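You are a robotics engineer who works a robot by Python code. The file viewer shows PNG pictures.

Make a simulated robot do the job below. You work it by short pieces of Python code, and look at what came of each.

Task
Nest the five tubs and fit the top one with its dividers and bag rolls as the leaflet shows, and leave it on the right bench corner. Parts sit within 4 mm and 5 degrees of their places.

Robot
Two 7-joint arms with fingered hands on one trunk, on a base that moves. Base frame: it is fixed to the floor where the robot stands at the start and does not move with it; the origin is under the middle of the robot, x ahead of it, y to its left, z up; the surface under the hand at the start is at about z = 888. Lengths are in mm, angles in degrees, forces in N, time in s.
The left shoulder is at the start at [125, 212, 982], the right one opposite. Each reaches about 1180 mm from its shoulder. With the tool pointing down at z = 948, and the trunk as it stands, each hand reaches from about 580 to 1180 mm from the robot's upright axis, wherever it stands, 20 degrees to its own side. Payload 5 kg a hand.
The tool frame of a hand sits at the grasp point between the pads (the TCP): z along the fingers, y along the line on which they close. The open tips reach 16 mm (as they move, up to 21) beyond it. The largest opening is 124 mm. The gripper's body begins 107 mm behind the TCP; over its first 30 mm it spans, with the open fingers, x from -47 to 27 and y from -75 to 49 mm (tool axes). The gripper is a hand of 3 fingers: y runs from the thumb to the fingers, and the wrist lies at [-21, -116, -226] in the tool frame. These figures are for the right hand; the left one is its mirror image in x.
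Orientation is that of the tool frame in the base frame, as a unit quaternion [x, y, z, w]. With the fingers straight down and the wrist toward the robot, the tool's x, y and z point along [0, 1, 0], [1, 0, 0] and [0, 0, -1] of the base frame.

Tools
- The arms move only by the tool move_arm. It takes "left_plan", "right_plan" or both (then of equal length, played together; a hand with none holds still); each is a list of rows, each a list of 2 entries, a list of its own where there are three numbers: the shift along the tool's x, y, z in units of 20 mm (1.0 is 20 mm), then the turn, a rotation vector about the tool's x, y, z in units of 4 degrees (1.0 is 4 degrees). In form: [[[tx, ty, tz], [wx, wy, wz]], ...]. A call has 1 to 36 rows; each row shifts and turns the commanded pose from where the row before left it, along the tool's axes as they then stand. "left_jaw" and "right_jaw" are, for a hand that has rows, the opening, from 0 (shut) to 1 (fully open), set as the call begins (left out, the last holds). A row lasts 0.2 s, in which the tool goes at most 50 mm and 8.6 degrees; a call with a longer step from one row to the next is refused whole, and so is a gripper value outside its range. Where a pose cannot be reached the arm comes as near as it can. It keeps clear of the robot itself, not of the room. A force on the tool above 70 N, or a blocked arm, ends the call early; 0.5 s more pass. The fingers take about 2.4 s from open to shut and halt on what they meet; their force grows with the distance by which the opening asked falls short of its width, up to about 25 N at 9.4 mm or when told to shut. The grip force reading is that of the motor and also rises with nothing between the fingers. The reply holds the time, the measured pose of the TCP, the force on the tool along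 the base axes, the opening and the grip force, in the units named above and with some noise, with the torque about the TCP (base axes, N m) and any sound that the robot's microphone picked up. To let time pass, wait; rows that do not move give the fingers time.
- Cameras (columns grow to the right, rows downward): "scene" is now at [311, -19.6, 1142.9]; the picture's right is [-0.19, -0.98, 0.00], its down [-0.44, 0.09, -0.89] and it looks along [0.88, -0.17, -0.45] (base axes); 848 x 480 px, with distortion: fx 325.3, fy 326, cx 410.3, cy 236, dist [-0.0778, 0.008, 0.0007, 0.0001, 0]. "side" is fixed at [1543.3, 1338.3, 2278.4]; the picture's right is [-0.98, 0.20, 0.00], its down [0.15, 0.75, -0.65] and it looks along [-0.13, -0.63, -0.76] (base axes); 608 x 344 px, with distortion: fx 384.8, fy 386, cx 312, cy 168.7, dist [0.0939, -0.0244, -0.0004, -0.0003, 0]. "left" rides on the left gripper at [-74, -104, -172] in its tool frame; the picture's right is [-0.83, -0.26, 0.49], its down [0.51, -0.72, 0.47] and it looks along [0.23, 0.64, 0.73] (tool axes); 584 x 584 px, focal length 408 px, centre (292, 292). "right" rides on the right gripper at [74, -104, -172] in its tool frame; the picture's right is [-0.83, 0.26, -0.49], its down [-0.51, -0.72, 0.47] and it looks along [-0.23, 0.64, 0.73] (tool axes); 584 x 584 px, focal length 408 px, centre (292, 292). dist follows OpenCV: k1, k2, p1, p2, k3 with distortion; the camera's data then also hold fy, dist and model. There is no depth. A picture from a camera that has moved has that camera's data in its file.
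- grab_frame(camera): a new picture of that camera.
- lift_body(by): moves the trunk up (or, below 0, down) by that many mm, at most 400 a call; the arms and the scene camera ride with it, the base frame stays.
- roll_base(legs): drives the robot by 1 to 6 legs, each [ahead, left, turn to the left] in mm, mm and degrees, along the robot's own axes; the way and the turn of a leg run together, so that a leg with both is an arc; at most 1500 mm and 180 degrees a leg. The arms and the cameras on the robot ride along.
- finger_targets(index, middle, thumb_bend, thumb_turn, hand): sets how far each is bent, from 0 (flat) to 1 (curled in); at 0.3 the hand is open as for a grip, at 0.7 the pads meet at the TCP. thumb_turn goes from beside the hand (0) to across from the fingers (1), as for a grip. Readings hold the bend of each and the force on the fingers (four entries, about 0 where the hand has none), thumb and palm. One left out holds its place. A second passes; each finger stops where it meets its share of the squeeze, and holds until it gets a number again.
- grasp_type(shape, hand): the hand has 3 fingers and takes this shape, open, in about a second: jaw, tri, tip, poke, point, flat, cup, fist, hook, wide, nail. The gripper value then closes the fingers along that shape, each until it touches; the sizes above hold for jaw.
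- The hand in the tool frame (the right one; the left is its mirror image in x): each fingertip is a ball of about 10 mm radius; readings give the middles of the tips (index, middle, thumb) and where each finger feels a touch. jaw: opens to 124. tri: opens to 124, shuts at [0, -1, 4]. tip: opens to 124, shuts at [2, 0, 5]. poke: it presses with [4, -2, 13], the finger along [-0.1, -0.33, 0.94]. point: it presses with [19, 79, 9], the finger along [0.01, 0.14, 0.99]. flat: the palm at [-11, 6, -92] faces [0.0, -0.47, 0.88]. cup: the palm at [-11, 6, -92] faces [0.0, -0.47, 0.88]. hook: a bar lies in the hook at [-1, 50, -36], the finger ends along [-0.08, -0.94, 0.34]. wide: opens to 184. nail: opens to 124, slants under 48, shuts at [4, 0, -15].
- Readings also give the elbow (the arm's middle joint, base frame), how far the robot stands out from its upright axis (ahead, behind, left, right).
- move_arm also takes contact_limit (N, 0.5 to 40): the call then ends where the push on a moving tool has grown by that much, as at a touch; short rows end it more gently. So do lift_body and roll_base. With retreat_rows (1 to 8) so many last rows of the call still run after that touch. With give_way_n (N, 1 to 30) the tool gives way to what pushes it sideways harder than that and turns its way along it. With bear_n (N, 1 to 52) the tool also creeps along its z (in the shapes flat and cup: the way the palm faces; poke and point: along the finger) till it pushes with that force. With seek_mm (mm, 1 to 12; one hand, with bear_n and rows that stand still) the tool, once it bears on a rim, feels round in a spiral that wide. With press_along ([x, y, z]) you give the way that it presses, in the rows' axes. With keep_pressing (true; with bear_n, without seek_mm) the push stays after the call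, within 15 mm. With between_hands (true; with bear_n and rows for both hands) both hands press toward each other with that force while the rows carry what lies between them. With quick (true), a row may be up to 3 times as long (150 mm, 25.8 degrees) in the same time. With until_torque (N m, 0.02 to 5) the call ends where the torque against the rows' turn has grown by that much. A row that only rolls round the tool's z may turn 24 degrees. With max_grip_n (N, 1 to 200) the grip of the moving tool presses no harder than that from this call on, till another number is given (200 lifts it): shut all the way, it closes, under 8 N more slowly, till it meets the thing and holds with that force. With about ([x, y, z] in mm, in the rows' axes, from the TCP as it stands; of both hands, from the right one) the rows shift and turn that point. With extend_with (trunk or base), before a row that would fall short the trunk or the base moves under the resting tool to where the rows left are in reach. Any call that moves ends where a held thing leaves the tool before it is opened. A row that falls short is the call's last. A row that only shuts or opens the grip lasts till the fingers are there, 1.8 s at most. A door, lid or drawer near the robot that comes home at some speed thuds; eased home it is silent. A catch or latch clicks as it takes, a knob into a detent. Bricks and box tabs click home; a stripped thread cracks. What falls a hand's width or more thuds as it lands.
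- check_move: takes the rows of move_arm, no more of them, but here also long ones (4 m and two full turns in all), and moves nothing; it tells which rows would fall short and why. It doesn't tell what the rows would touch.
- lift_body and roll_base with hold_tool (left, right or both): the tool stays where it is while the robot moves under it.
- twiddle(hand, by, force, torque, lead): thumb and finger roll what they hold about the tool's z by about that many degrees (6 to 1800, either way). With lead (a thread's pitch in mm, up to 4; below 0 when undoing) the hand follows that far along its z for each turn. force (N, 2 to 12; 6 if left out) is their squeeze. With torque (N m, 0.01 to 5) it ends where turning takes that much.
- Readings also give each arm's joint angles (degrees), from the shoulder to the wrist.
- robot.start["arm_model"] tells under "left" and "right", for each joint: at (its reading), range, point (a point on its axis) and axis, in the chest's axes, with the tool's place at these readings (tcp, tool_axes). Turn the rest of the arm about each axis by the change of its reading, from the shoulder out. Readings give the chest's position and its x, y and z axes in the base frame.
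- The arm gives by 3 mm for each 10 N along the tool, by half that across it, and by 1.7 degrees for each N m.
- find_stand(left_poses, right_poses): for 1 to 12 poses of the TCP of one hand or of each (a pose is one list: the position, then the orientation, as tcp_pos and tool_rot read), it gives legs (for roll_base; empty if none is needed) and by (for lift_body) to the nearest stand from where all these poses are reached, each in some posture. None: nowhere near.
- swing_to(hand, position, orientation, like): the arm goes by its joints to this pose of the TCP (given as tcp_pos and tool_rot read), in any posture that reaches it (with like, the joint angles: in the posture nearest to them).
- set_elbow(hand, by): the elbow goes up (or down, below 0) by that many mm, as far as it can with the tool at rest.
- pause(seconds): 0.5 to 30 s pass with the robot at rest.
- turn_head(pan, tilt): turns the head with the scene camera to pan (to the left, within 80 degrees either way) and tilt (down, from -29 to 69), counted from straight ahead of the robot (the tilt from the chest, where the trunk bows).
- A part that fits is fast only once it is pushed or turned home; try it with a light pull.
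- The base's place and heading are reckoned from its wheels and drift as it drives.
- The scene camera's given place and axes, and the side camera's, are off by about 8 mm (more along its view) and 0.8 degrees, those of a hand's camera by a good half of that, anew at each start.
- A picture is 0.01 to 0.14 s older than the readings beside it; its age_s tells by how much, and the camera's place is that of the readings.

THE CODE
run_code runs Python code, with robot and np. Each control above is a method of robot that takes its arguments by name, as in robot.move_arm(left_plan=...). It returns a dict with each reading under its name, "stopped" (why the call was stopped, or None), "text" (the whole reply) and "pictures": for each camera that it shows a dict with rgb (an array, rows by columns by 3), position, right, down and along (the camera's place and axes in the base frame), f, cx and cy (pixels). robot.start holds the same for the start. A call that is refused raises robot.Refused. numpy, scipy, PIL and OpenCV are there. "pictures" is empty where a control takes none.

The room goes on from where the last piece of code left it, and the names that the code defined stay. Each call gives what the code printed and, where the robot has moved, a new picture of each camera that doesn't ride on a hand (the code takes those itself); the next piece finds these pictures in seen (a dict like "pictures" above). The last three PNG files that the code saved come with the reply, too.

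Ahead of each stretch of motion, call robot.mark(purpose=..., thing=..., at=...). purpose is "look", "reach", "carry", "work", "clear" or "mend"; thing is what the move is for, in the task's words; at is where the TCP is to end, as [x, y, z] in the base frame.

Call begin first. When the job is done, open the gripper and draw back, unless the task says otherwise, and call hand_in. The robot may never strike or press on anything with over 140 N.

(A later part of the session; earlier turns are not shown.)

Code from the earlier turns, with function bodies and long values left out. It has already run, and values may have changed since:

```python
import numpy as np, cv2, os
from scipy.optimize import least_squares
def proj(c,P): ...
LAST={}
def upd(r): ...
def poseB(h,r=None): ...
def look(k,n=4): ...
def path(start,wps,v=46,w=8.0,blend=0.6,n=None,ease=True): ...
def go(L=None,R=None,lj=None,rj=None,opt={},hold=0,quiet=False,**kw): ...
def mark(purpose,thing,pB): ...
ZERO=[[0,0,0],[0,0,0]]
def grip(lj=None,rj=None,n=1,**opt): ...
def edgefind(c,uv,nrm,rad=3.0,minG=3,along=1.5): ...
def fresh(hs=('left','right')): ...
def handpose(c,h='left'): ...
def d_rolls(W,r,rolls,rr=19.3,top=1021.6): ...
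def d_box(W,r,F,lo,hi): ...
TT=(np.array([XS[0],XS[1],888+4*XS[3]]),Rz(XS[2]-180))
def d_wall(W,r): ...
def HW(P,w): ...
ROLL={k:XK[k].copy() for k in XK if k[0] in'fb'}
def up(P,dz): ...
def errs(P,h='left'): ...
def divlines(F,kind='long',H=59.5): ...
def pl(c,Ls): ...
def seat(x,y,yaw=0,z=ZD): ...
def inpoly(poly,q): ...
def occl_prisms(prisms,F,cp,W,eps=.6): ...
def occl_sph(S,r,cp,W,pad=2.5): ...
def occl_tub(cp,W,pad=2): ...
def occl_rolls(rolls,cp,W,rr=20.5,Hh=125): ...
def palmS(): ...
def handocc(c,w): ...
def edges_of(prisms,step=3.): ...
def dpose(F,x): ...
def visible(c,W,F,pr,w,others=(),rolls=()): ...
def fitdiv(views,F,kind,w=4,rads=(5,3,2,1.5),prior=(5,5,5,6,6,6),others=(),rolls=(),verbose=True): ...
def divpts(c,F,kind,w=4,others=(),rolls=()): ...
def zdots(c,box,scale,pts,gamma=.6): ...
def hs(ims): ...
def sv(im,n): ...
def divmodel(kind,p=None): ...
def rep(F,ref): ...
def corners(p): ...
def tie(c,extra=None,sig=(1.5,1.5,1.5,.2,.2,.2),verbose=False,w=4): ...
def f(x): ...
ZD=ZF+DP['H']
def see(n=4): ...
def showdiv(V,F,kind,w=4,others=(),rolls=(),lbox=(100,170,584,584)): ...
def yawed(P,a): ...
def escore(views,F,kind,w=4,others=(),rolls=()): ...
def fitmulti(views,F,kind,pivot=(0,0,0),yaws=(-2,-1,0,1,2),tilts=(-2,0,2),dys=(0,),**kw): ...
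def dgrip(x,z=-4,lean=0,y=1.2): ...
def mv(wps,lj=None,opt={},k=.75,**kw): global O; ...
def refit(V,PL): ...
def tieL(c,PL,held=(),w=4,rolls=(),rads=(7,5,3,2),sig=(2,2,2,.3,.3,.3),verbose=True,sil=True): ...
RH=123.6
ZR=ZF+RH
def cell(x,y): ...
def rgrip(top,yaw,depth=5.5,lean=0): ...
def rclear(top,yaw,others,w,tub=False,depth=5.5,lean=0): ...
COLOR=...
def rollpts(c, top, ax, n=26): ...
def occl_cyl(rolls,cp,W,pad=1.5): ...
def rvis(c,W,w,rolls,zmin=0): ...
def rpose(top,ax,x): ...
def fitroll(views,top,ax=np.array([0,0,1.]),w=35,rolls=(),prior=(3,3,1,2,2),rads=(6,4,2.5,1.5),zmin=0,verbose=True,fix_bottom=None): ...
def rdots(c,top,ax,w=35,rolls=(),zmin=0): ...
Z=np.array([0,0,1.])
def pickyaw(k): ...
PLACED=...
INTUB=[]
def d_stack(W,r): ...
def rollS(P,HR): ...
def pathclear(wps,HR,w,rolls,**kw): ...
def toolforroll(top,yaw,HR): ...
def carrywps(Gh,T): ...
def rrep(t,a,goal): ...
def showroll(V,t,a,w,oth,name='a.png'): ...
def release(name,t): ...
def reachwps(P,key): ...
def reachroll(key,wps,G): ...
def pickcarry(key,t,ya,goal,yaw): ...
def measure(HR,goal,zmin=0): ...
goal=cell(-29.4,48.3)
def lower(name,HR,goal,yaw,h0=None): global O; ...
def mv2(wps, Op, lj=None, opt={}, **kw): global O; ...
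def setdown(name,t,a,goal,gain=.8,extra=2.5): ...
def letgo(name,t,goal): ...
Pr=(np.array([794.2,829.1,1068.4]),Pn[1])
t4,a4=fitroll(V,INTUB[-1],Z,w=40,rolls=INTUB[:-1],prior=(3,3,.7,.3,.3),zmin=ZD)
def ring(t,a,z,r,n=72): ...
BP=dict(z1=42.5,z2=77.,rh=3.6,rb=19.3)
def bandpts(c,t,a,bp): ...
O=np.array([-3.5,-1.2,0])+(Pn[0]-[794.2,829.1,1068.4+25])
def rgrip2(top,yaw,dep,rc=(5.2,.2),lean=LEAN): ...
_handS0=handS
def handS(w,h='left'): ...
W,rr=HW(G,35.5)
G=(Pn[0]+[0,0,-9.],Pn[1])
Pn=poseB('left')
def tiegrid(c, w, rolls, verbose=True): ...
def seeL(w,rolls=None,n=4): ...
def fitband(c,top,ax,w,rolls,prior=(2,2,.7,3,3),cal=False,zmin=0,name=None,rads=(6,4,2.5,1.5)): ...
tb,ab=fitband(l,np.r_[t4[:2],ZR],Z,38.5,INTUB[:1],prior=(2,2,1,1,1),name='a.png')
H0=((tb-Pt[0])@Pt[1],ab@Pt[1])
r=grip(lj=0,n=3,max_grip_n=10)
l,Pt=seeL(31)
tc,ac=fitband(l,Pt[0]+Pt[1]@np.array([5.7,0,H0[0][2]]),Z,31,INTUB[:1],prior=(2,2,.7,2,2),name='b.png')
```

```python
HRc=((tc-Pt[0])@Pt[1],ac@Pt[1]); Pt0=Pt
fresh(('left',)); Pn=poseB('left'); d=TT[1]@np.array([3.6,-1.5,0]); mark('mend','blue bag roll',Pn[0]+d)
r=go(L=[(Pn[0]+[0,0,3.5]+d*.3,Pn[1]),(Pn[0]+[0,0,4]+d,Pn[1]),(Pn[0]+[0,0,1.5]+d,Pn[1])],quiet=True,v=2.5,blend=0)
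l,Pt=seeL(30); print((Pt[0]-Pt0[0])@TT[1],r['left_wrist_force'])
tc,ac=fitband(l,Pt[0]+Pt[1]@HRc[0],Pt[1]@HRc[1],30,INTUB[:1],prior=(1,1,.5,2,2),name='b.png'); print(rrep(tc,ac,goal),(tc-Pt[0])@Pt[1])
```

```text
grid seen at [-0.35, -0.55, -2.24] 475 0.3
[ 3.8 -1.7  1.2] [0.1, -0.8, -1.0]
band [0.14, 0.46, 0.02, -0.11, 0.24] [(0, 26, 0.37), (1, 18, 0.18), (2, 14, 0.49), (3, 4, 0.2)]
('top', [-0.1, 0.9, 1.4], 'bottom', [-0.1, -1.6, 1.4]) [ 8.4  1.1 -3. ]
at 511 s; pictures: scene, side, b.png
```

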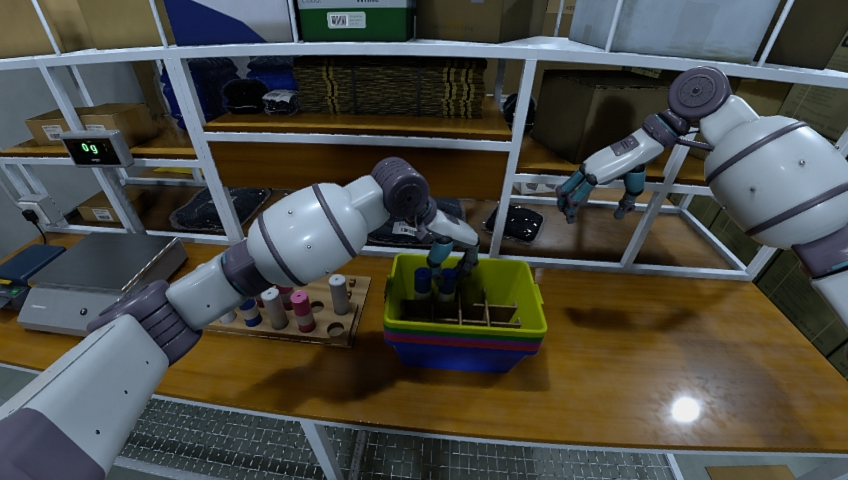

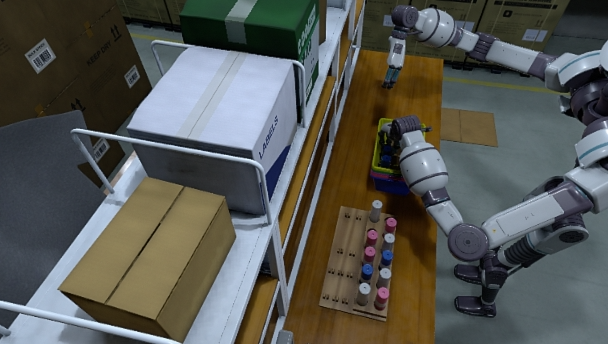

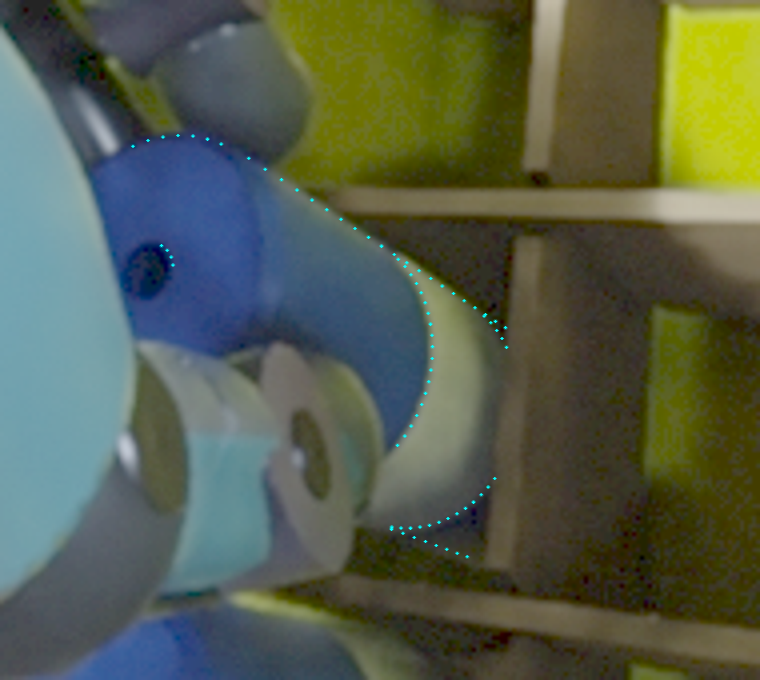

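```python
def letgo(name,t,goal,lj=.318):
    fresh(('left',)); P=poseB('left'); mark('clear',name,up(P,25)[0])
    r=upd(robot.move_arm(left_plan=[ZERO],left_jaw=lj)); print('open',r['left_grip_width'],r['left_finger forces'],r.get('left_touch'))
    fresh(('left',)); P=poseB('left'); r=go(L=[(*up(P,8),.5),up(P,25)],quiet=True,v=10,blend=0); 
    V=see(); t4,a4=fitroll(V[1:],np.r_[t[:2],ZR+.6],Z,w=39,rolls=INTUB,prior=(3,3,.7,.3,.3),zmin=ZD); print('standing',rrep(t4,a4,goal))
    l,Pt=seeL(39,INTUB+[t4]); t5,a5=fitroll([l],t4,Z,w=39,rolls=INTUB,prior=(3,3,.3,.3,.3),zmin=ZD); print('left cam',rrep(t5,a5,goal))
    showroll((l,)+V[1:],t4,a4,39,INTUB); INTUB.append((t4+t5)/2); return V
fresh(('left',)); Pn=poseB('left'); mark('carry','blue bag roll',Pn[0]-[0,0,1.5])
r=go(L=[up(Pn,-2.2)],quiet=True,v=3,blend=0,opt=dict(contact_limit=1.5)); print(r['stopped'],r['left_wrist_force'])
INTUB.pop(); V=letgo('blue bag roll',tc,goal)
```

```text
stopped in row 1 (left hand): the force on the tool changed by as much as was asked; the commanded pose now lies on the row's line, as far along as the tool got [0.4, 0.5, -0.3]
open 39.3 [0.0, 0.1, 0.1, 0.0, 0.0, 0.0] None
roll [-2.36, 0.88, 0.22, -0.03, 0.0] [('right', 32, 0.33), ('scene', 43, 0.17)]
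standing ('top', [-1.1, -1.4, 0.8], 'bottom', [-1.0, -1.4, 0.8])
grid seen at [-0.11, 1.21, 0.15] 478 0.35
roll [0.31, 0.41, 0.0, -0.01, 0.0] [('left', 30, 0.18)]
left cam ('top', [-1.5, -1.1, 0.8], 'bottom', [-1.4, -1.1, 0.8])
at 514 s; pictures: scene, side, a.png
```

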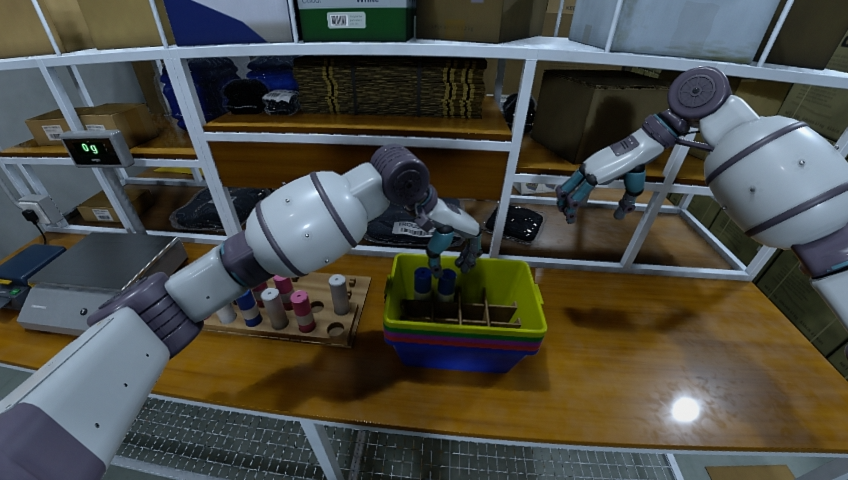

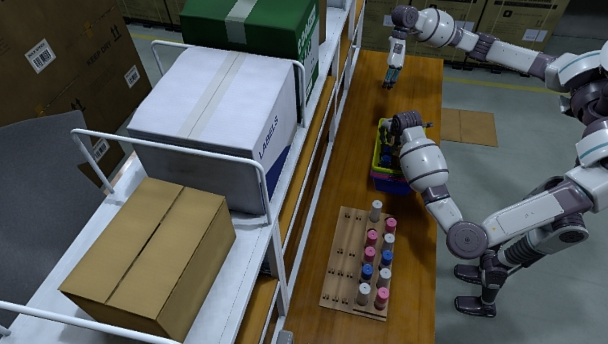

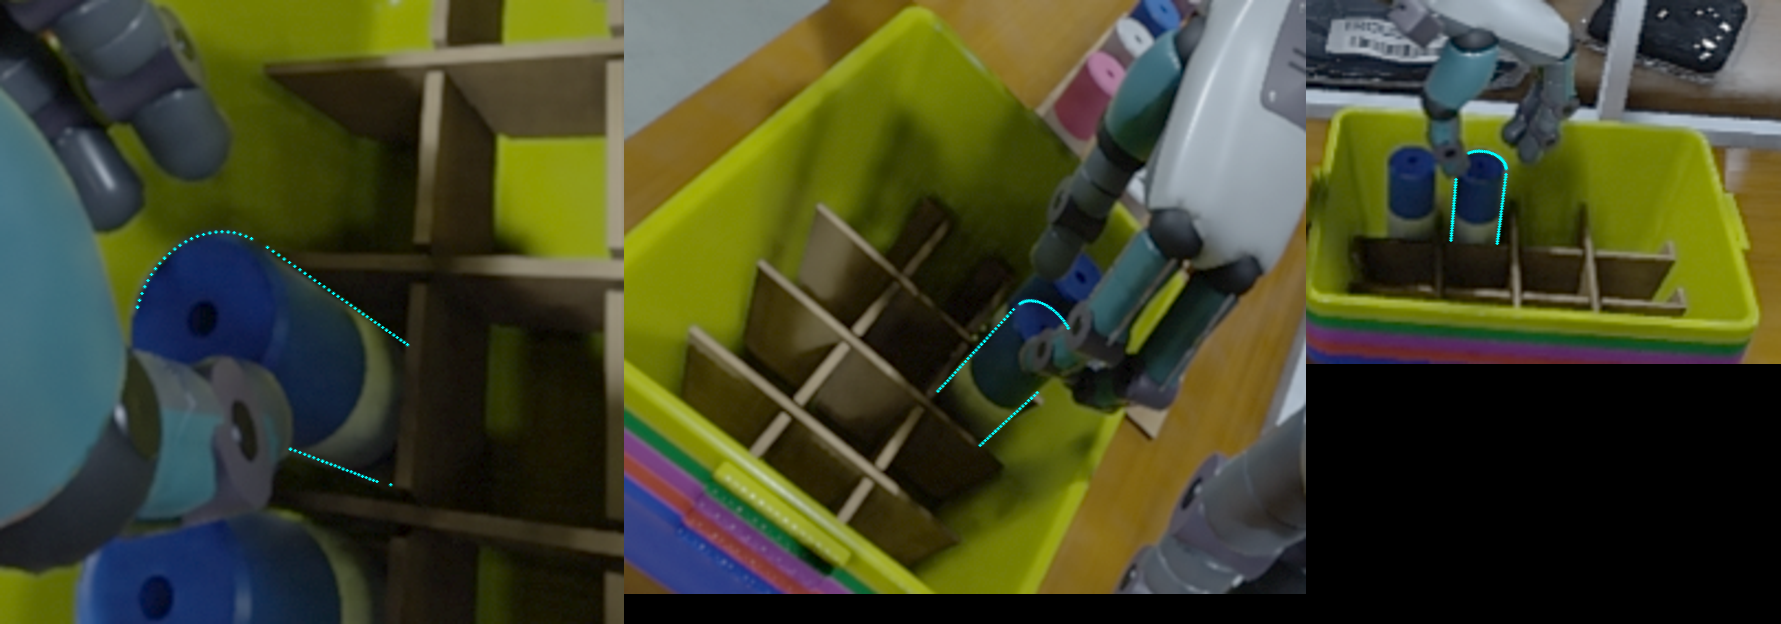

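```python
CX=[-84.8,-29.5,30.5,85.8]; CY={'blue':48.3,'white':-0.1,'pink':-48.5}
done=list(INTUB); PY={}
for col in ('blue','white','pink'):
    for i,x in enumerate(CX):
        if col=='blue' and i<2: continue
        g=cell(x,CY[col]); res=[]
        for yw in np.arange(-85,-44,1.5):
            c1=c2=99
            for dz in(0,5,10):
                W,rr=HW(up(rgrip2(g,yw,3.5,(4.5,.3)),dz),39.5); c1=min(c1,d_rolls(W,rr,done)); c2=min(c2,d_wall(W,rr))
            res.append((min(c1+.5,c2,6)-abs(yw+62)*.02,yw,round(float(c1),1),round(float(c2),1)))
        b=max(res); PY[col,i]=float(b[1]); print(col,i,b[1:]); done.append(g)
for k in ROLL: print(k,COLOR[k],pickyaw(k))
```

```text
blue 2 (np.float64(-65.5), 5.0, 5.5)
blue 3 (np.float64(-59.5), 5.0, 0.6)
white 0 (np.float64(-85.0), 3.6, 7.6)
white 1 (np.float64(-61.0), 2.4, 49.9)
white 2 (np.float64(-56.5), 0.2, 47.2)
white 3 (np.float64(-58.0), 1.0, 0.9)
pink 0 (np.float64(-85.0), 5.1, 7.6)
pink 1 (np.float64(-61.0), 2.5, 10.1)
pink 2 (np.float64(-56.5), 0.2, 7.7)
pink 3 (np.float64(-58.0), 1.0, 0.9)
b0 white (-60.0, 8.0)
b2 pink (-60.0, 8.0)
b3 pink (-45.0, 7.7)
b4 blue (-45.0, 7.7)
b5 white (-47.5, 7.8)
f1 pink (-60.0, 8.0)
f2 white (-47.5, 3.9)
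f3 blue (-50.0, 4.2)
f4 white (-50.0, 3.9)
f5 pink (-50.0, 4.9)
at 514 s; pictures: none, as the robot has not moved
```

```python
V=see(8); Pn=poseB('left'); print(LAST['left_fingertips'],LAST['left_grip_width'])
def handS(w,h='left'):
    S=_handS0(w,'left'); g=w/2; th=np.linspace(0,2*np.pi,12,endpoint=False); ex=[]
    for x in(22.5,15.5,8.5,-1.5,-8.5,-15.5): ex.append(np.c_[np.full(12,x),45+.95*(g-20)+9*np.cos(th),-10+9*np.sin(th),np.full(12,2.)])
    S=np.concatenate([S]+ex)
    if h=='right': S[:,0]*=-1
    return S
def outline(c,W,rr):
    cp=np.array(c['position']); out=[]
    for p,r in zip(W,rr):
        d=p-cp; d/=np.linalg.norm(d); e1=np.cross(d,Z); e1/=np.linalg.norm(e1); e2=np.cross(d,e1); th=np.linspace(0,2*np.pi,max(8,int(r*4)),endpoint=False)
        out.append(p+r*(np.outer(np.cos(th),e1)+np.outer(np.sin(th),e2)))
    Q=np.concatenate(out); dq=Q-cp; dq/=np.linalg.norm(dq,axis=1)[:,None]; keep=np.ones(len(Q),bool)
    for p,r in zip(W,rr):
        v=p-cp; keep&=np.linalg.norm(np.cross(dq,v),axis=1)>r-.15
    return proj(c,Q[keep])
S=handS(39.3); k=S[:,2]>-45; W=S[k,:3]@Pn[1].T+Pn[0]; rr=S[k,3]
def gam(c): c2=dict(c); c2['rgb']=np.clip((c['rgb']/255.)**.6*300,0,255).astype(np.uint8); return c2
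sv(hs([zdots(gam(V[0]),(200,240,380,510),3,outline(V[0],W,rr)),zdots(gam(V[1]),(240,60,370,200),5.5,outline(V[1],W,rr)),zdots(gam(V[2]),(415,215,490,285),8,outline(V[2],W,rr))]),'a.png')
```

```text
[[-8.3, 29.4, 5.2], [15.3, 29.3, 5.0], [0.5, -30.8, 2.9]] 40.2
at 514 s; pictures: a.png
```

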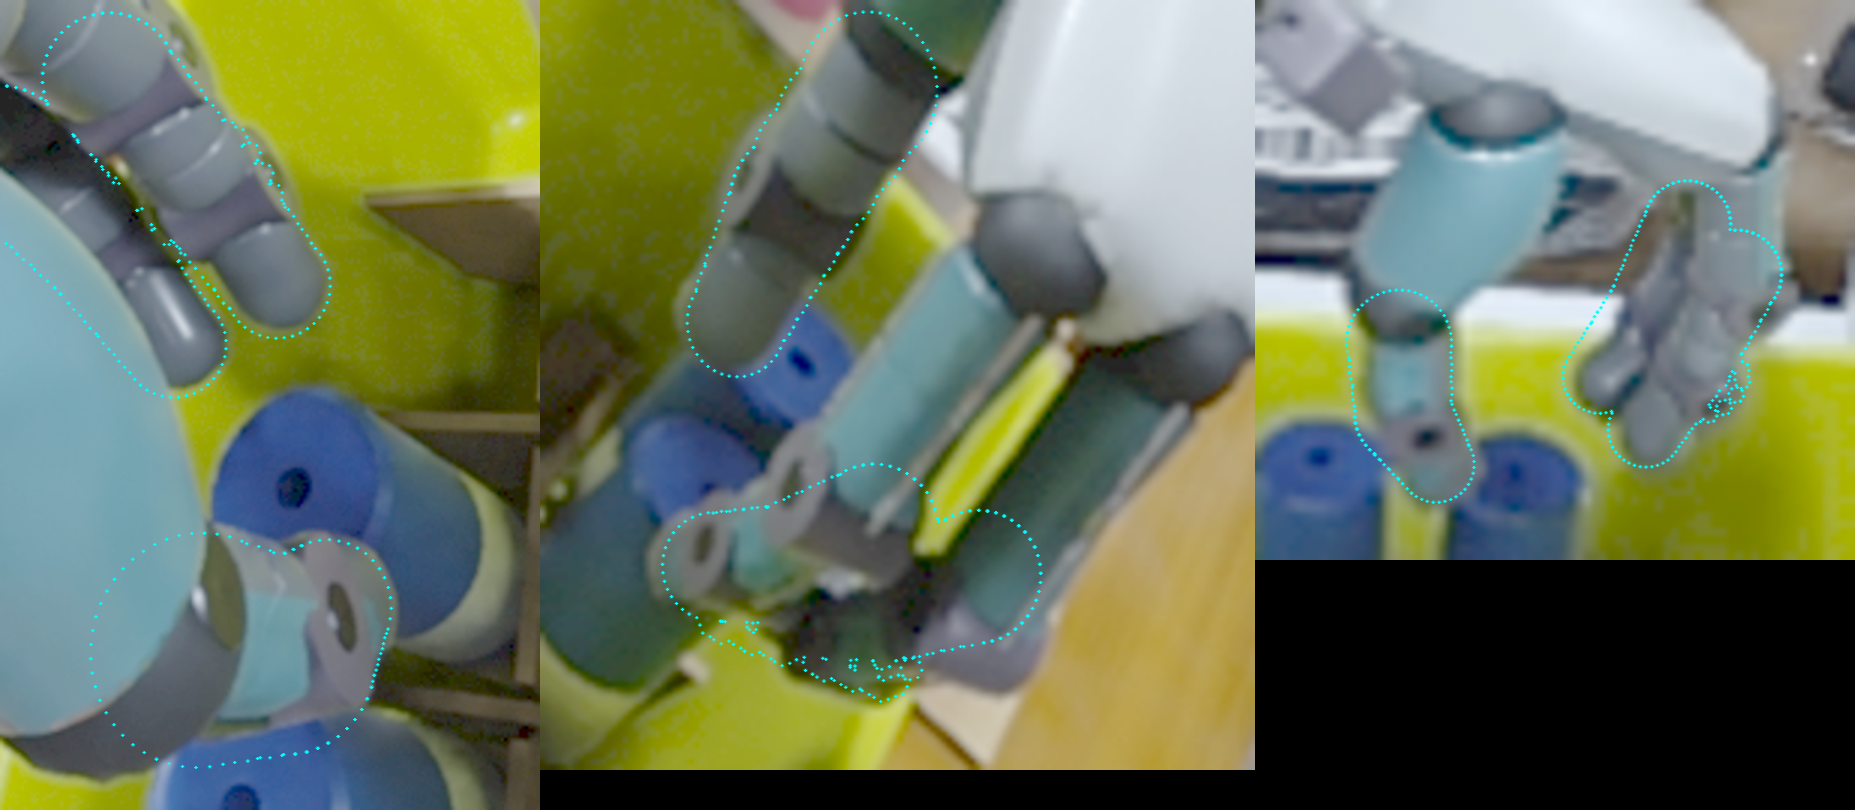

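```python
def handS(w,h='left'):
    S=_handS0(w,'left').copy(); g=w/2; th=np.linspace(0,2*np.pi,14,endpoint=False); ex=[]
    S[(S[:,1]>0)&(S[:,2]>-17),3]=9.4; S[(S[:,1]<0)&(S[:,2]>-19),3]=10
    for x in(22.5,15.5,8.5,-1.5,-8.5,-15.5): ex.append(np.c_[np.full(14,x),45+.95*(g-20)+9*np.cos(th),-10+9*np.sin(th),np.full(14,2.)])
    for x in(-8.7,0,8.2): ex.append(np.c_[np.full(14,x),-(45+.95*(g-20))+9.5*np.cos(th),-10+9.5*np.sin(th),np.full(14,2.)])
    S=np.concatenate([S]+ex)
    if h=='right': S[:,0]*=-1
    return S
S=handS(39.3); k=S[:,2]>-45; W=S[k,:3]@Pn[1].T+Pn[0]; rr=S[k,3]
sv(hs([zdots(gam(V[0]),(200,240,380,510),3,outline(V[0],W,rr)),zdots(gam(V[1]),(240,60,370,200),5.5,outline(V[1],W,rr)),zdots(gam(V[2]),(415,215,490,285),8,outline(V[2],W,rr))]),'a.png')
def cellclear(g,yw,lean,done,dep=3,rc=(4.5,.3),w=39.5):
    c1=c2=99
    for dz in(0,5,10):
        W,rr=HW(up(rgrip2(g,yw,dep,rc,lean),dz),w); c1=min(c1,d_rolls(W,rr,done)); c2=min(c2,d_wall(W,rr))
    return c1,c2
done=list(INTUB)
for col in ('blue','white','pink'):
    for i,x in enumerate(CX):
        if col=='blue' and i<2: continue
        g=cell(x,CY[col]); o=[]
        for lean in(-3,0,2):
          for ys in (np.arange(-88,-44,1.5),np.arange(-135,-90,1.5)):
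            res=[]
            for yw in ys:
                c1,c2=cellclear(g,yw,lean,done); res.append((min(c1,c2,6)-abs(yw+62)*.002,float(yw),round(float(c1),1),round(float(c2),1)))
            o.append((lean,)+max(res)[1:])
        print(col,i,o); done.append(g)
```

```text
blue 2 [(-3, -61.0, 3.5, 3.5), (-3, -130.5, 6.2, 5.8), (0, -61.0, 3.7, 2.9), (0, -130.5, 6.2, 6.4), (2, -61.0, 3.8, 2.5), (2, -130.5, 6.2, 6.8)]
blue 3 [(-3, -59.5, 3.1, 2.0), (-3, -133.5, 3.6, 3.8), (0, -59.5, 3.1, 1.2), (0, -133.5, 3.6, 4.4), (2, -59.5, 3.1, 0.7), (2, -135.0, 4.7, 4.0)]
white 0 [(-3, -83.5, 3.5, 2.9), (-3, -127.5, 12.0, 6.2), (0, -88.0, 6.4, 3.8), (0, -126.0, 12.8, 6.4), (2, -88.0, 6.1, 4.3), (2, -124.5, 13.6, 6.4)]
white 1 [(-3, -59.5, 2.3, 50.0), (-3, -130.5, -1.6, 42.8), (0, -59.5, 2.2, 49.4), (0, -130.5, 0.1, 42.2), (2, -59.5, 2.2, 49.0), (2, -130.5, 1.1, 41.8)]
white 2 [(-3, -59.5, 2.0, 50.0), (-3, -129.0, 2.4, 43.5), (0, -58.0, 1.2, 48.5), (0, -129.0, 2.9, 42.9), (2, -55.0, -0.2, 46.4), (2, -130.5, 3.9, 41.8)]
white 3 [(-3, -59.5, 2.5, 2.0), (-3, -132.0, -1.2, 6.2), (0, -58.0, 1.6, 1.5), (0, -132.0, 1.0, 5.5), (2, -58.0, 1.6, 1.0), (2, -132.0, 1.7, 5.1)]
pink 0 [(-3, -80.5, 3.5, 3.1), (-3, -117.0, 19.0, 2.9), (0, -83.5, 4.6, 3.8), (0, -91.5, 10.8, 3.5), (2, -88.0, 7.6, 4.3), (2, -91.5, 10.6, 4.1)]
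pink 1 [(-3, -59.5, 2.5, 4.7), (-3, -126.0, -1.9, -2.4), (0, -59.5, 2.4, 5.3), (0, -126.0, -1.9, -3.0), (2, -59.5, 2.4, 5.7), (2, -120.0, -2.8, -0.0)]
pink 2 [(-3, -59.5, 2.0, 4.7), (-3, -124.5, -0.5, -1.6), (0, -58.0, 1.2, 4.3), (0, -123.0, -1.8, -1.4), (2, -55.0, -0.2, 2.8), (2, -123.0, -1.6, -1.8)]
pink 3 [(-3, -59.5, 2.5, 2.0), (-3, -126.0, -1.9, -2.4), (0, -58.0, 1.6, 1.5), (0, -126.0, -1.9, -3.0), (2, -58.0, 1.6, 1.0), (2, -120.0, -2.8, -0.0)]
at 514 s; pictures: a.png
```

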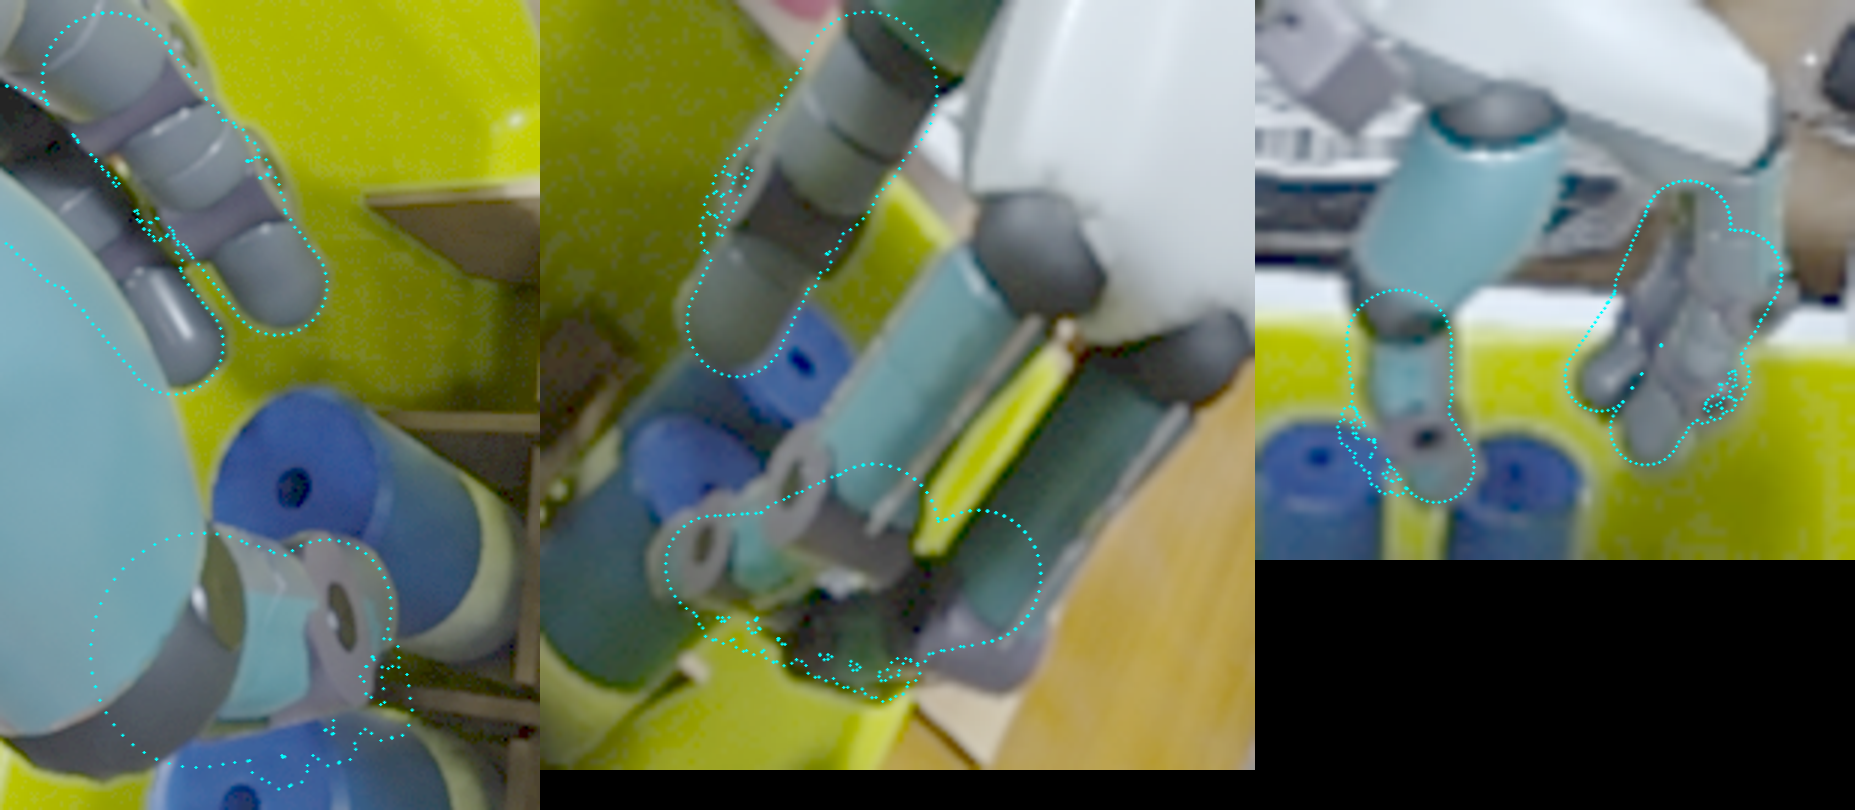

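```python
def handS(w,h='left'):
    S=_handS0(w,'left').copy(); g=w/2; th=np.linspace(0,2*np.pi,14,endpoint=False); ex=[]
    S[(S[:,1]>0)&(S[:,2]>-17),3]=9.4; S[(S[:,1]<0)&(S[:,2]>-19),3]=10.5
    for x in(22.5,15.5,8.5,-1.5,-8.5,-15.5): ex.append(np.c_[np.full(14,x),45+.95*(g-20)+9*np.cos(th),-10+9*np.sin(th),np.full(14,2.)])
    for x in(-8.7,0,8.2): ex.append(np.c_[np.full(14,x),-(40.5+.95*(g-20))+9*np.cos(th),-10+9*np.sin(th),np.full(14,2.)])
    S=np.concatenate([S]+ex)
    if h=='right': S[:,0]*=-1
    return S
LEAN=-2.5; DEP=4; RC=np.array([5.2,.3,0])
done=list(INTUB); PY={}
for col in ('blue','white','pink'):
    for i,x in enumerate(CX):
        if col=='blue' and i<2: continue
        g=cell(x,CY[col]); res=[]
        for yw in np.arange(-86,-44,1.):
            c1,c2=cellclear(g,yw,LEAN,done,3.5,(5.2,.3)); res.append((min(c1,c2,6)-abs(yw+62)*.01,float(yw),round(float(c1),1),round(float(c2),1)))
        b=max(res); PY[col,i]=b[1]; print(col,i,b[1:]); done.append(g)
print({k:pickyaw(k) for k in ROLL})
fresh(('left',)); P=poseB('left'); key='f3'; ya,G,wps=reachwps(P,key); pc=pathclear(wps,None,48,list(ROLL.values())+INTUB); print(ya,pc)
O=np.array([-2.,-.5,0])
if min(pc[1][0],pc[2][0])>3: t,a=reachroll(key,wps,G)
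```

```text
blue 2 (-62.0, 4.0, 4.6)
blue 3 (-58.0, 5.0, 1.6)
white 0 (-86.0, 5.7, 7.4)
white 1 (-60.0, 3.2, 50.7)
white 2 (-57.0, 1.8, 48.9)
white 3 (-57.0, 1.8, 1.8)
pink 0 (-85.0, 6.6, 7.5)
pink 1 (-60.0, 3.4, 6.9)
pink 2 (-57.0, 1.8, 5.2)
pink 3 (-57.0, 1.8, 1.8)
{'b0': (-60.0, 8.0), 'b2': (-60.0, 8.0), 'b3': (-45.0, 6.5), 'b4': (-45.0, 6.9), 'b5': (-45.0, 7.7), 'f1': (-60.0, 8.0), 'f2': (-45.0, 4.8), 'f3': (-47.5, 5.1), 'f4': (-47.5, 4.5), 'f5': (-47.5, 5.4)}
(-47.5, 5.1) (14, (16.1, [791.0, 831.0, 1098.0]), (13.9, [727.0, 1293.0, 1045.0]))
stop: None | t 517.5 | err [-2.8, 3.5, -3.7] [-0.2, -0.01, -0.22] | F [-0.7, 0.3, 0.2] w 47.6 ff [0.1, 0.0, 0.2, 0.1, 0.1, 0.1] {}
roll [-1.72, 0.76, 0.0, -0.03, 0.02] [('left', 41, 0.25)]
shift [-1.7  0.8  0. ]
at 518 s; pictures: scene, side, a.png
```

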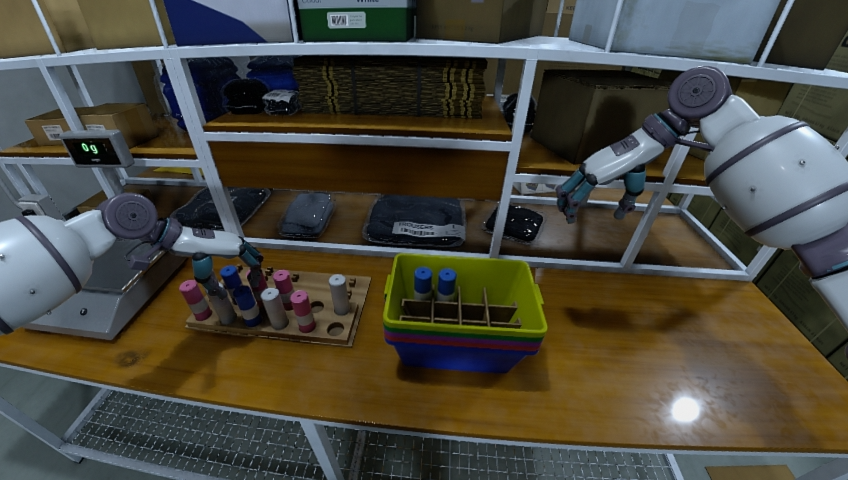

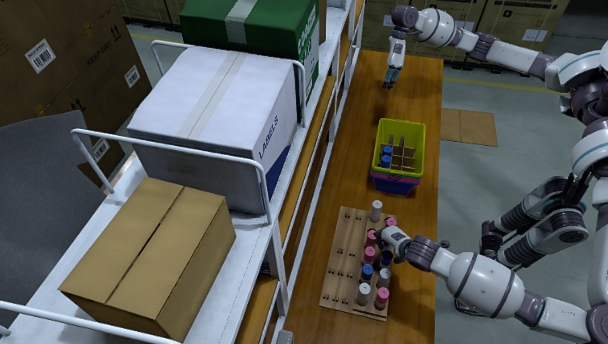

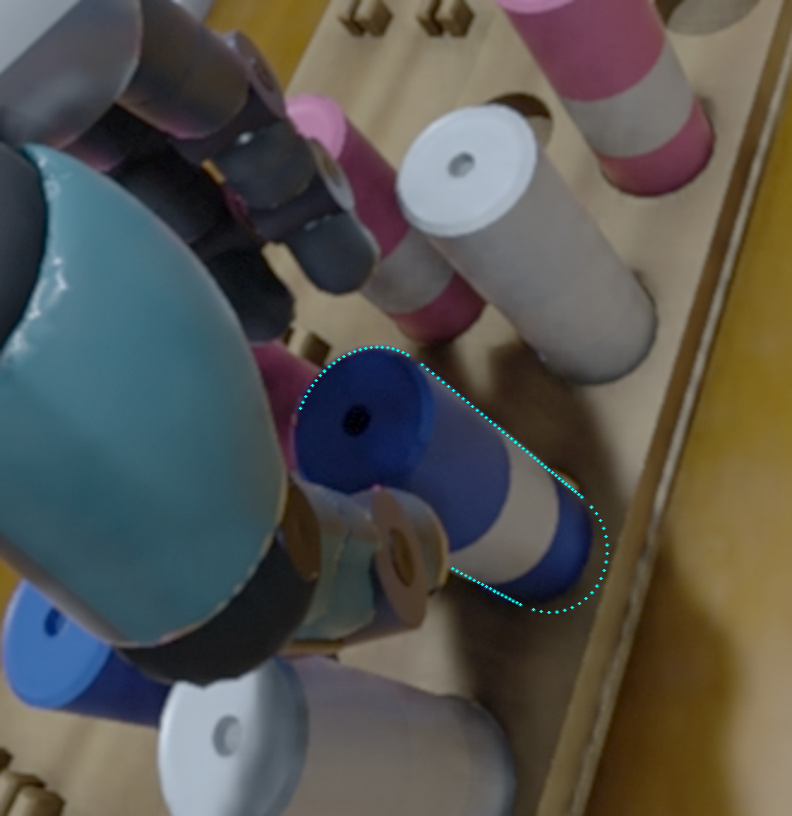

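```python
def pickcarry(key,t,ya,goal,yaw):
    name=COLOR[key]+' bag roll'; G=rgrip(t,ya[0],DEP,LEAN); mark('reach',name,G[0])
    r=mv([(*up(G,18),.7),up(G,-.5)],v=10,blend=0,k=.6,opt=dict(contact_limit=2.5))
    if r['stopped']: print('stopped on the way down'); return None
    r=upd(robot.move_arm(left_plan=[ZERO]*2,left_jaw=0,max_grip_n=10)); fresh(('left',)); Gh=poseB('left'); print('grip',r['left_grip_width'],r['left_finger forces'],r.get('left_touch'))
    if not 26<r['left_grip_width']<35: print('odd width'); return None
    q=(t-Gh[0])@Gh[1]; HR=(np.array([q[0],q[1]*.5,q[2]]),Gh[1].T@Z); print('HR',q)
    T=toolforroll(goal,yaw,HR); wps=carrywps(Gh,T); oth=[ROLL[j] for j in ROLL if j!=key]
    pc=pathclear(wps,HR,31,oth+INTUB); print('clear',pc)
    if min(pc[1][0],pc[2][0])<3: print('tight path'); return HR,T,wps,False
    del ROLL[key]; mark('carry',name,T[0]); r=mv(wps,k=.5)
    return HR,T,wps,not r['stopped']
def measure(HR,goal,zmin=0):
    fresh(('left',)); P=poseB('left'); t0=P[0]+P[1]@HR[0]; oth=list(INTUB)
    l,Pt=seeL(30,oth+[t0]); V=(l,tie(look('right',4)),tie(look('scene',4)))
    t2,a2=fitroll(V,Pt[0]+Pt[1]@HR[0],Pt[1]@HR[1],w=30,rolls=oth,prior=(2,2,2,3,3),zmin=zmin); print(rrep(t2,a2,goal))
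    showroll(V,t2,a2,30,oth); HR2=((t2-Pt[0])@Pt[1],a2@Pt[1]); print('HR',HR2[0],np.degrees(HR2[1][:2])); return HR2,t2,a2,V,Pt
goal=cell(CX[2],CY['blue']); yaw=PY['blue',2]
out=pickcarry(key,t,ya,goal,yaw)
if out and out[3]: HR,t2,a2,V,Pt=measure(out[0],goal,ZD)
```

```text
stop: None | t 519.1 | err [1.0, -1.0, -1.9] [-0.12, 0.02, -0.18] | F [-0.2, -0.6, 0.5] w 47.6 ff [0.1, 0.1, 0.0, 0.0, 0.1, 0.0] {}
grip 33.0 [0.7, 0.2, 0.1, 0.0, 1.0, 0.1] [[-3.9, 13.5, 4.5], None, [1.7, -20.5, 3.3]]
HR [ 5.  -1.  -5.9]
clear (21, (16.1, [794.0, 767.0, 1133.0]), (6.0, [726.0, 1293.0, 1018.0]))
stop: None | t 525.1 | err [0.5, 0.4, -3.0] [0.18, -0.19, 0.04] | F [0.5, 0.7, -0.6] w 28.3 ff [4.5, 3.8, 0.0, 0.1, 8.1, 0.0] {}
grid seen at [-0.77, -0.31, -1.04] 338 0.21
roll [1.29, 1.8, 0.37, -1.63, 0.12] [('left', 48, 0.21), ('right', 55, 0.21), ('scene', 71, 0.17)]
('top', [-1.4, 2.2, 67.5], 'bottom', [1.7, 2.2, 67.5])
HR [ 7.  -1.4 -6.3] [0.9 1.3]
at 525 s; pictures: scene, side, a.png
```

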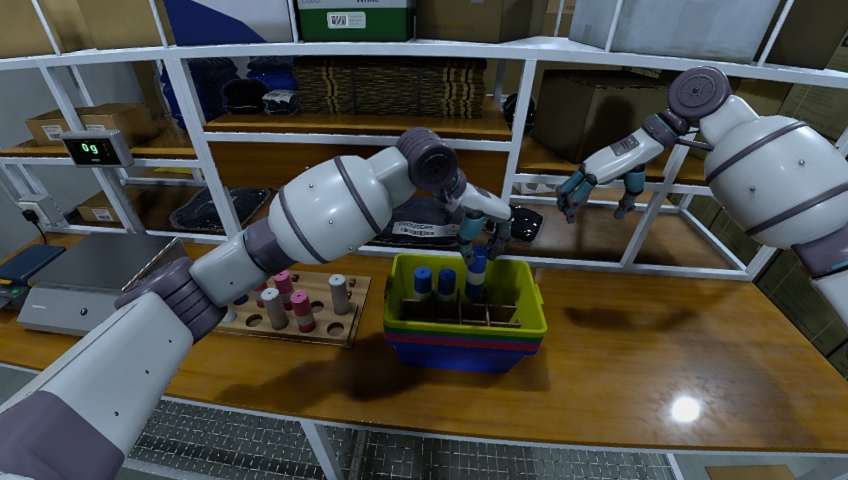

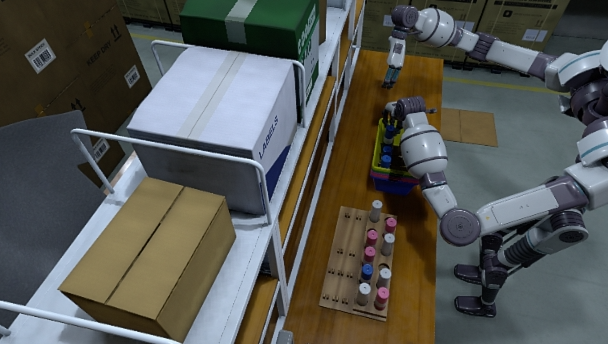

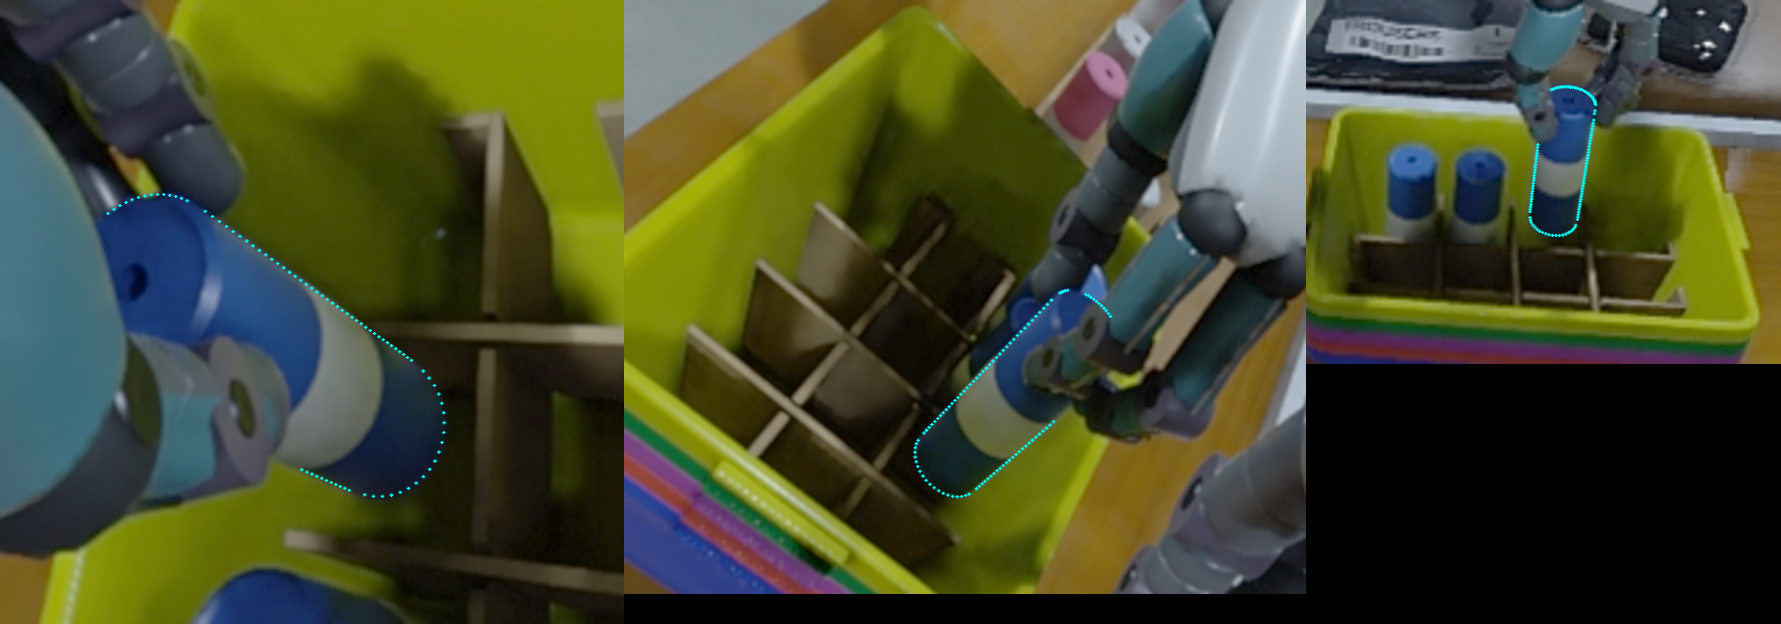

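```python
def bestyaw(goal,HR,y0):
    res=[]
    for yw in y0+np.arange(-5,5.1,1.):
        T=toolforroll(goal,yw,HR); c1=c2=99
        for dz in(0,5,10):
            W,rr=HW(up(T,dz),39.5); c1=min(c1,d_rolls(W,rr,INTUB)); c2=min(c2,d_wall(W,rr))
        res.append((min(c1,c2,5)-abs(yw-y0)*.03,float(yw),round(float(c1),1),round(float(c2),1)))
    print('yaw',max(res)[1:]); return max(res)[1]
def lower(name,HR,goal,yaw,Pt):
    T=toolforroll(goal+[0,0,.6],yaw,HR); mark('carry',name,T[0]); h=Pt[0][2]-T[0][2]
    r=go(L=[(*up(T,min(h-3,64)),.3),up(T,7)],quiet=True,start={'left':Pt},v=16,blend=0,opt=dict(contact_limit=2.5))
    fresh(('left',)); P=poseB('left'); l,Pt=seeL(30,INTUB+[P[0]+P[1]@HR[0]]); t,a=Pt[0]+Pt[1]@HR[0],Pt[1]@HR[1]
    print(r['stopped'],r['left_wrist_force'],r['left_finger forces'],rrep(t,a,goal))
    return T,Pt,t,a,l,not r['stopped']
def setdown(name,t,a,goal,HR,gain=.85):
    fresh(('left',)); Pn=poseB('left'); b=t-a*RH; d=(goal-b)*[1,1,0]*gain; h=t[2]-goal[2]-.6
    T=(Pn[0]+d-[0,0,h],Pn[1]); mark('carry',name,T[0])
    r=go(L=[up(T,h*.6),up(T,-2.5)],quiet=True,v=3.5,blend=0,opt=dict(contact_limit=1.5))
    fresh(('left',)); P=poseB('left'); l,Pt=seeL(30,INTUB+[P[0]+P[1]@HR[0]]); t,a=Pt[0]+Pt[1]@HR[0],Pt[1]@HR[1]
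    print('shift',d@TT[1],'h',round(h,1),r['stopped'] and r['stopped'][:30],r['left_wrist_force'],r['left_finger forces'],rrep(t,a,goal))
    return t,a,l,r
yaw=bestyaw(goal,HR,yaw); name='blue bag roll'
T,Pt,t3,a3,l,ok=lower(name,HR,goal,yaw,Pt)
if ok: t3,a3,l,r=setdown(name,t3,a3,goal,HR)
sv(zdots(gam(l),(220,280,460,520),3,rdots(l,t3,a3,30,INTUB)),'a.png')
```

```text
yaw (-63.0, 5.4, 5.3)
grid seen at [-0.96, 0.21, -1.49] 349 0.22
None [0.5, 1.0, -1.6] [4.5, 3.9, 0.2, 0.0, 8.0, 0.1] ('top', [-0.4, 0.0, 8.6], 'bottom', [0.2, -0.2, 8.6])
grid seen at [1.05, 0.45, -1.04] 328 0.27
shift [-0.1  0.2  0. ] h 8.0 stopped in row 4 (left hand):  [-0.1, 0.4, 0.5] [4.6, 3.9, 0.1, 0.0, 8.3, 0.0] ('top', [-0.2, -0.4, 1.3], 'bottom', [0.4, -0.5, 1.3])
at 529 s; pictures: scene, side, a.png
```

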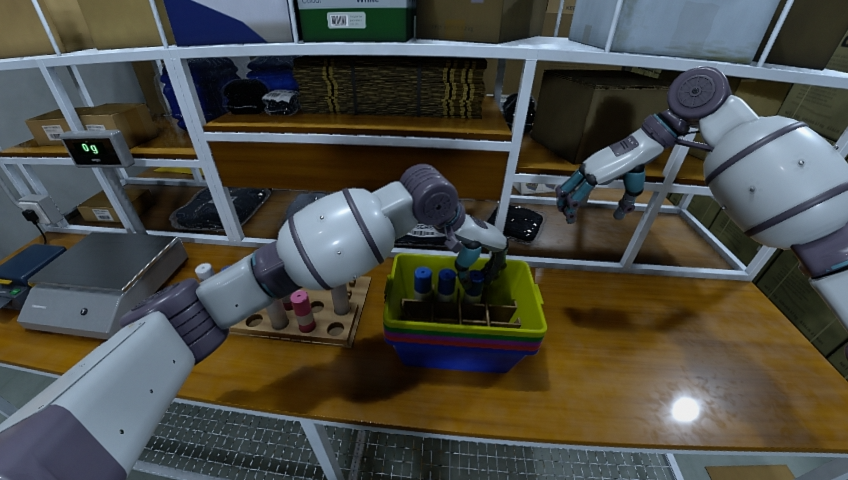

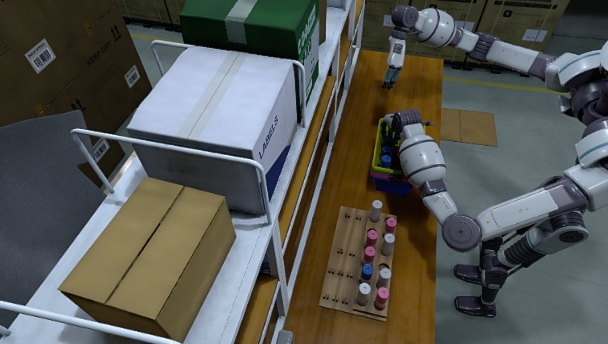

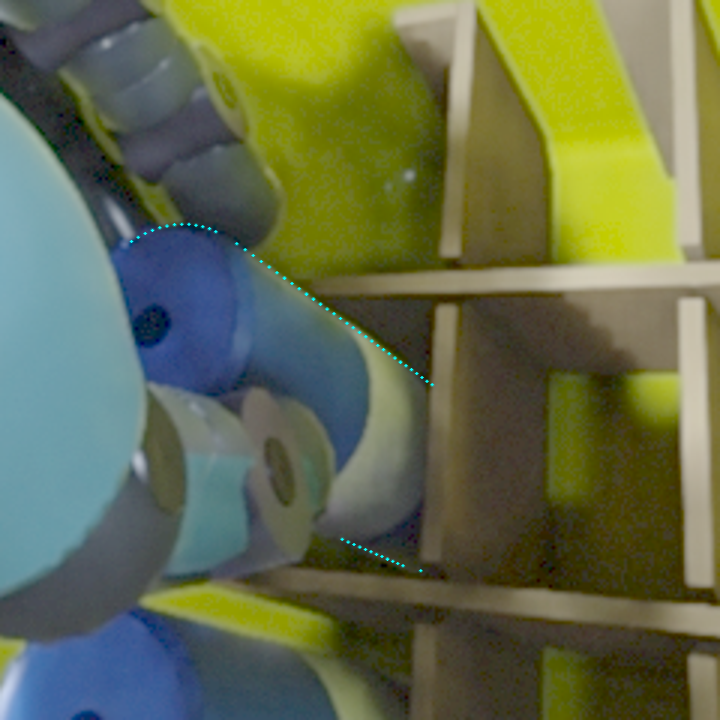

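```python
def checktub(w=39,V=None,show=True,last=3):
    V=V or (tie(look('right',6)),tie(look('scene',6))); out=[]
    for i in range(len(INTUB)):
        if i<len(INTUB)-last: continue
        oth=INTUB[:i]+INTUB[i+1:]; t,a=fitroll(V,np.r_[INTUB[i][:2],ZR+.8],Z,w=w,rolls=oth,prior=(2,2,.5,.3,.3),rads=(4,2.5,1.5),zmin=ZD,verbose=False)
        INTUB[i]=t; q=(t-TT[0])@TT[1]; out.append((i,q[:2].round(1).tolist()))
    print('in tub',out)
    pts=lambda c:np.concatenate([rdots(c,t,Z,w,[o for o in INTUB if o is not t],ZD) for t in INTUB])
    return [zdots(V[0],(80,0,390,270),2.4,pts(V[0])),zdots(V[1],(385,240,555,345),4,pts(V[1]))]
def nextroll(name,t,a,key):
    global O
    fresh(('left',)); P=poseB('left'); mark('clear',name,up(P,25)[0])
    r=upd(robot.move_arm(left_plan=[ZERO],left_jaw=.318)); print('open',r['left_grip_width'],r['left_finger forces'],r.get('left_touch'))
    b=t-a*RH; INTUB.append(np.r_[b[:2],ZR+.8])
    fresh(('left',)); P=poseB('left'); ya,G,wps=reachwps(up(P,25),key); wps=[(*up(P,7),.14),(*up(P,24),.35)]+wps
    mark('reach',COLOR[key]+' bag roll',G[0]); O=np.zeros(3)
    r=mv(wps,k=0)
    oth=[ROLL[j] for j in ROLL if j!=key]; fresh(('left',)); l=look('left',4)
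    t,a=fitroll([l],ROLL[key],w=39,rolls=oth,prior=(3,3,.3,.5,.5),zmin=918); print('shift',t-ROLL[key],ya)
    sv(hs([zdots(l,(200,280,480,560),2.3,rdots(l,t,a,39,oth,918))]+checktub()),'a.png'); return t,ya
P=poseB('left'); ya,G,wps=reachwps(up(P,25),'b4'); wps=[(*up(P,7),.14),(*up(P,24),.35)]+wps
print([ (p[0]-P[0]).round().tolist() for p in path(P,wps)])
```

```text
[[-0.0, -0.0, 4.0], [-0.0, 0.0, 14.0], [-0.0, 5.0, 36.0], [-0.0, 30.0, 58.0], [-1.0, 73.0, 64.0], [-1.0, 118.0, 68.0], [-2.0, 163.0, 69.0], [-2.0, 208.0, 66.0], [-3.0, 253.0, 63.0], [-3.0, 298.0, 59.0], [-4.0, 343.0, 56.0], [-4.0, 388.0, 52.0], [-4.0, 434.0, 48.0], [-5.0, 479.0, 45.0], [-5.0, 524.0, 41.0], [-6.0, 566.0, 36.0], [-6.0, 588.0, 20.0], [-6.0, 594.0, -4.0], [-6.0, 597.0, -18.0]]
at 529 s; pictures: none, as the robot has not moved
```

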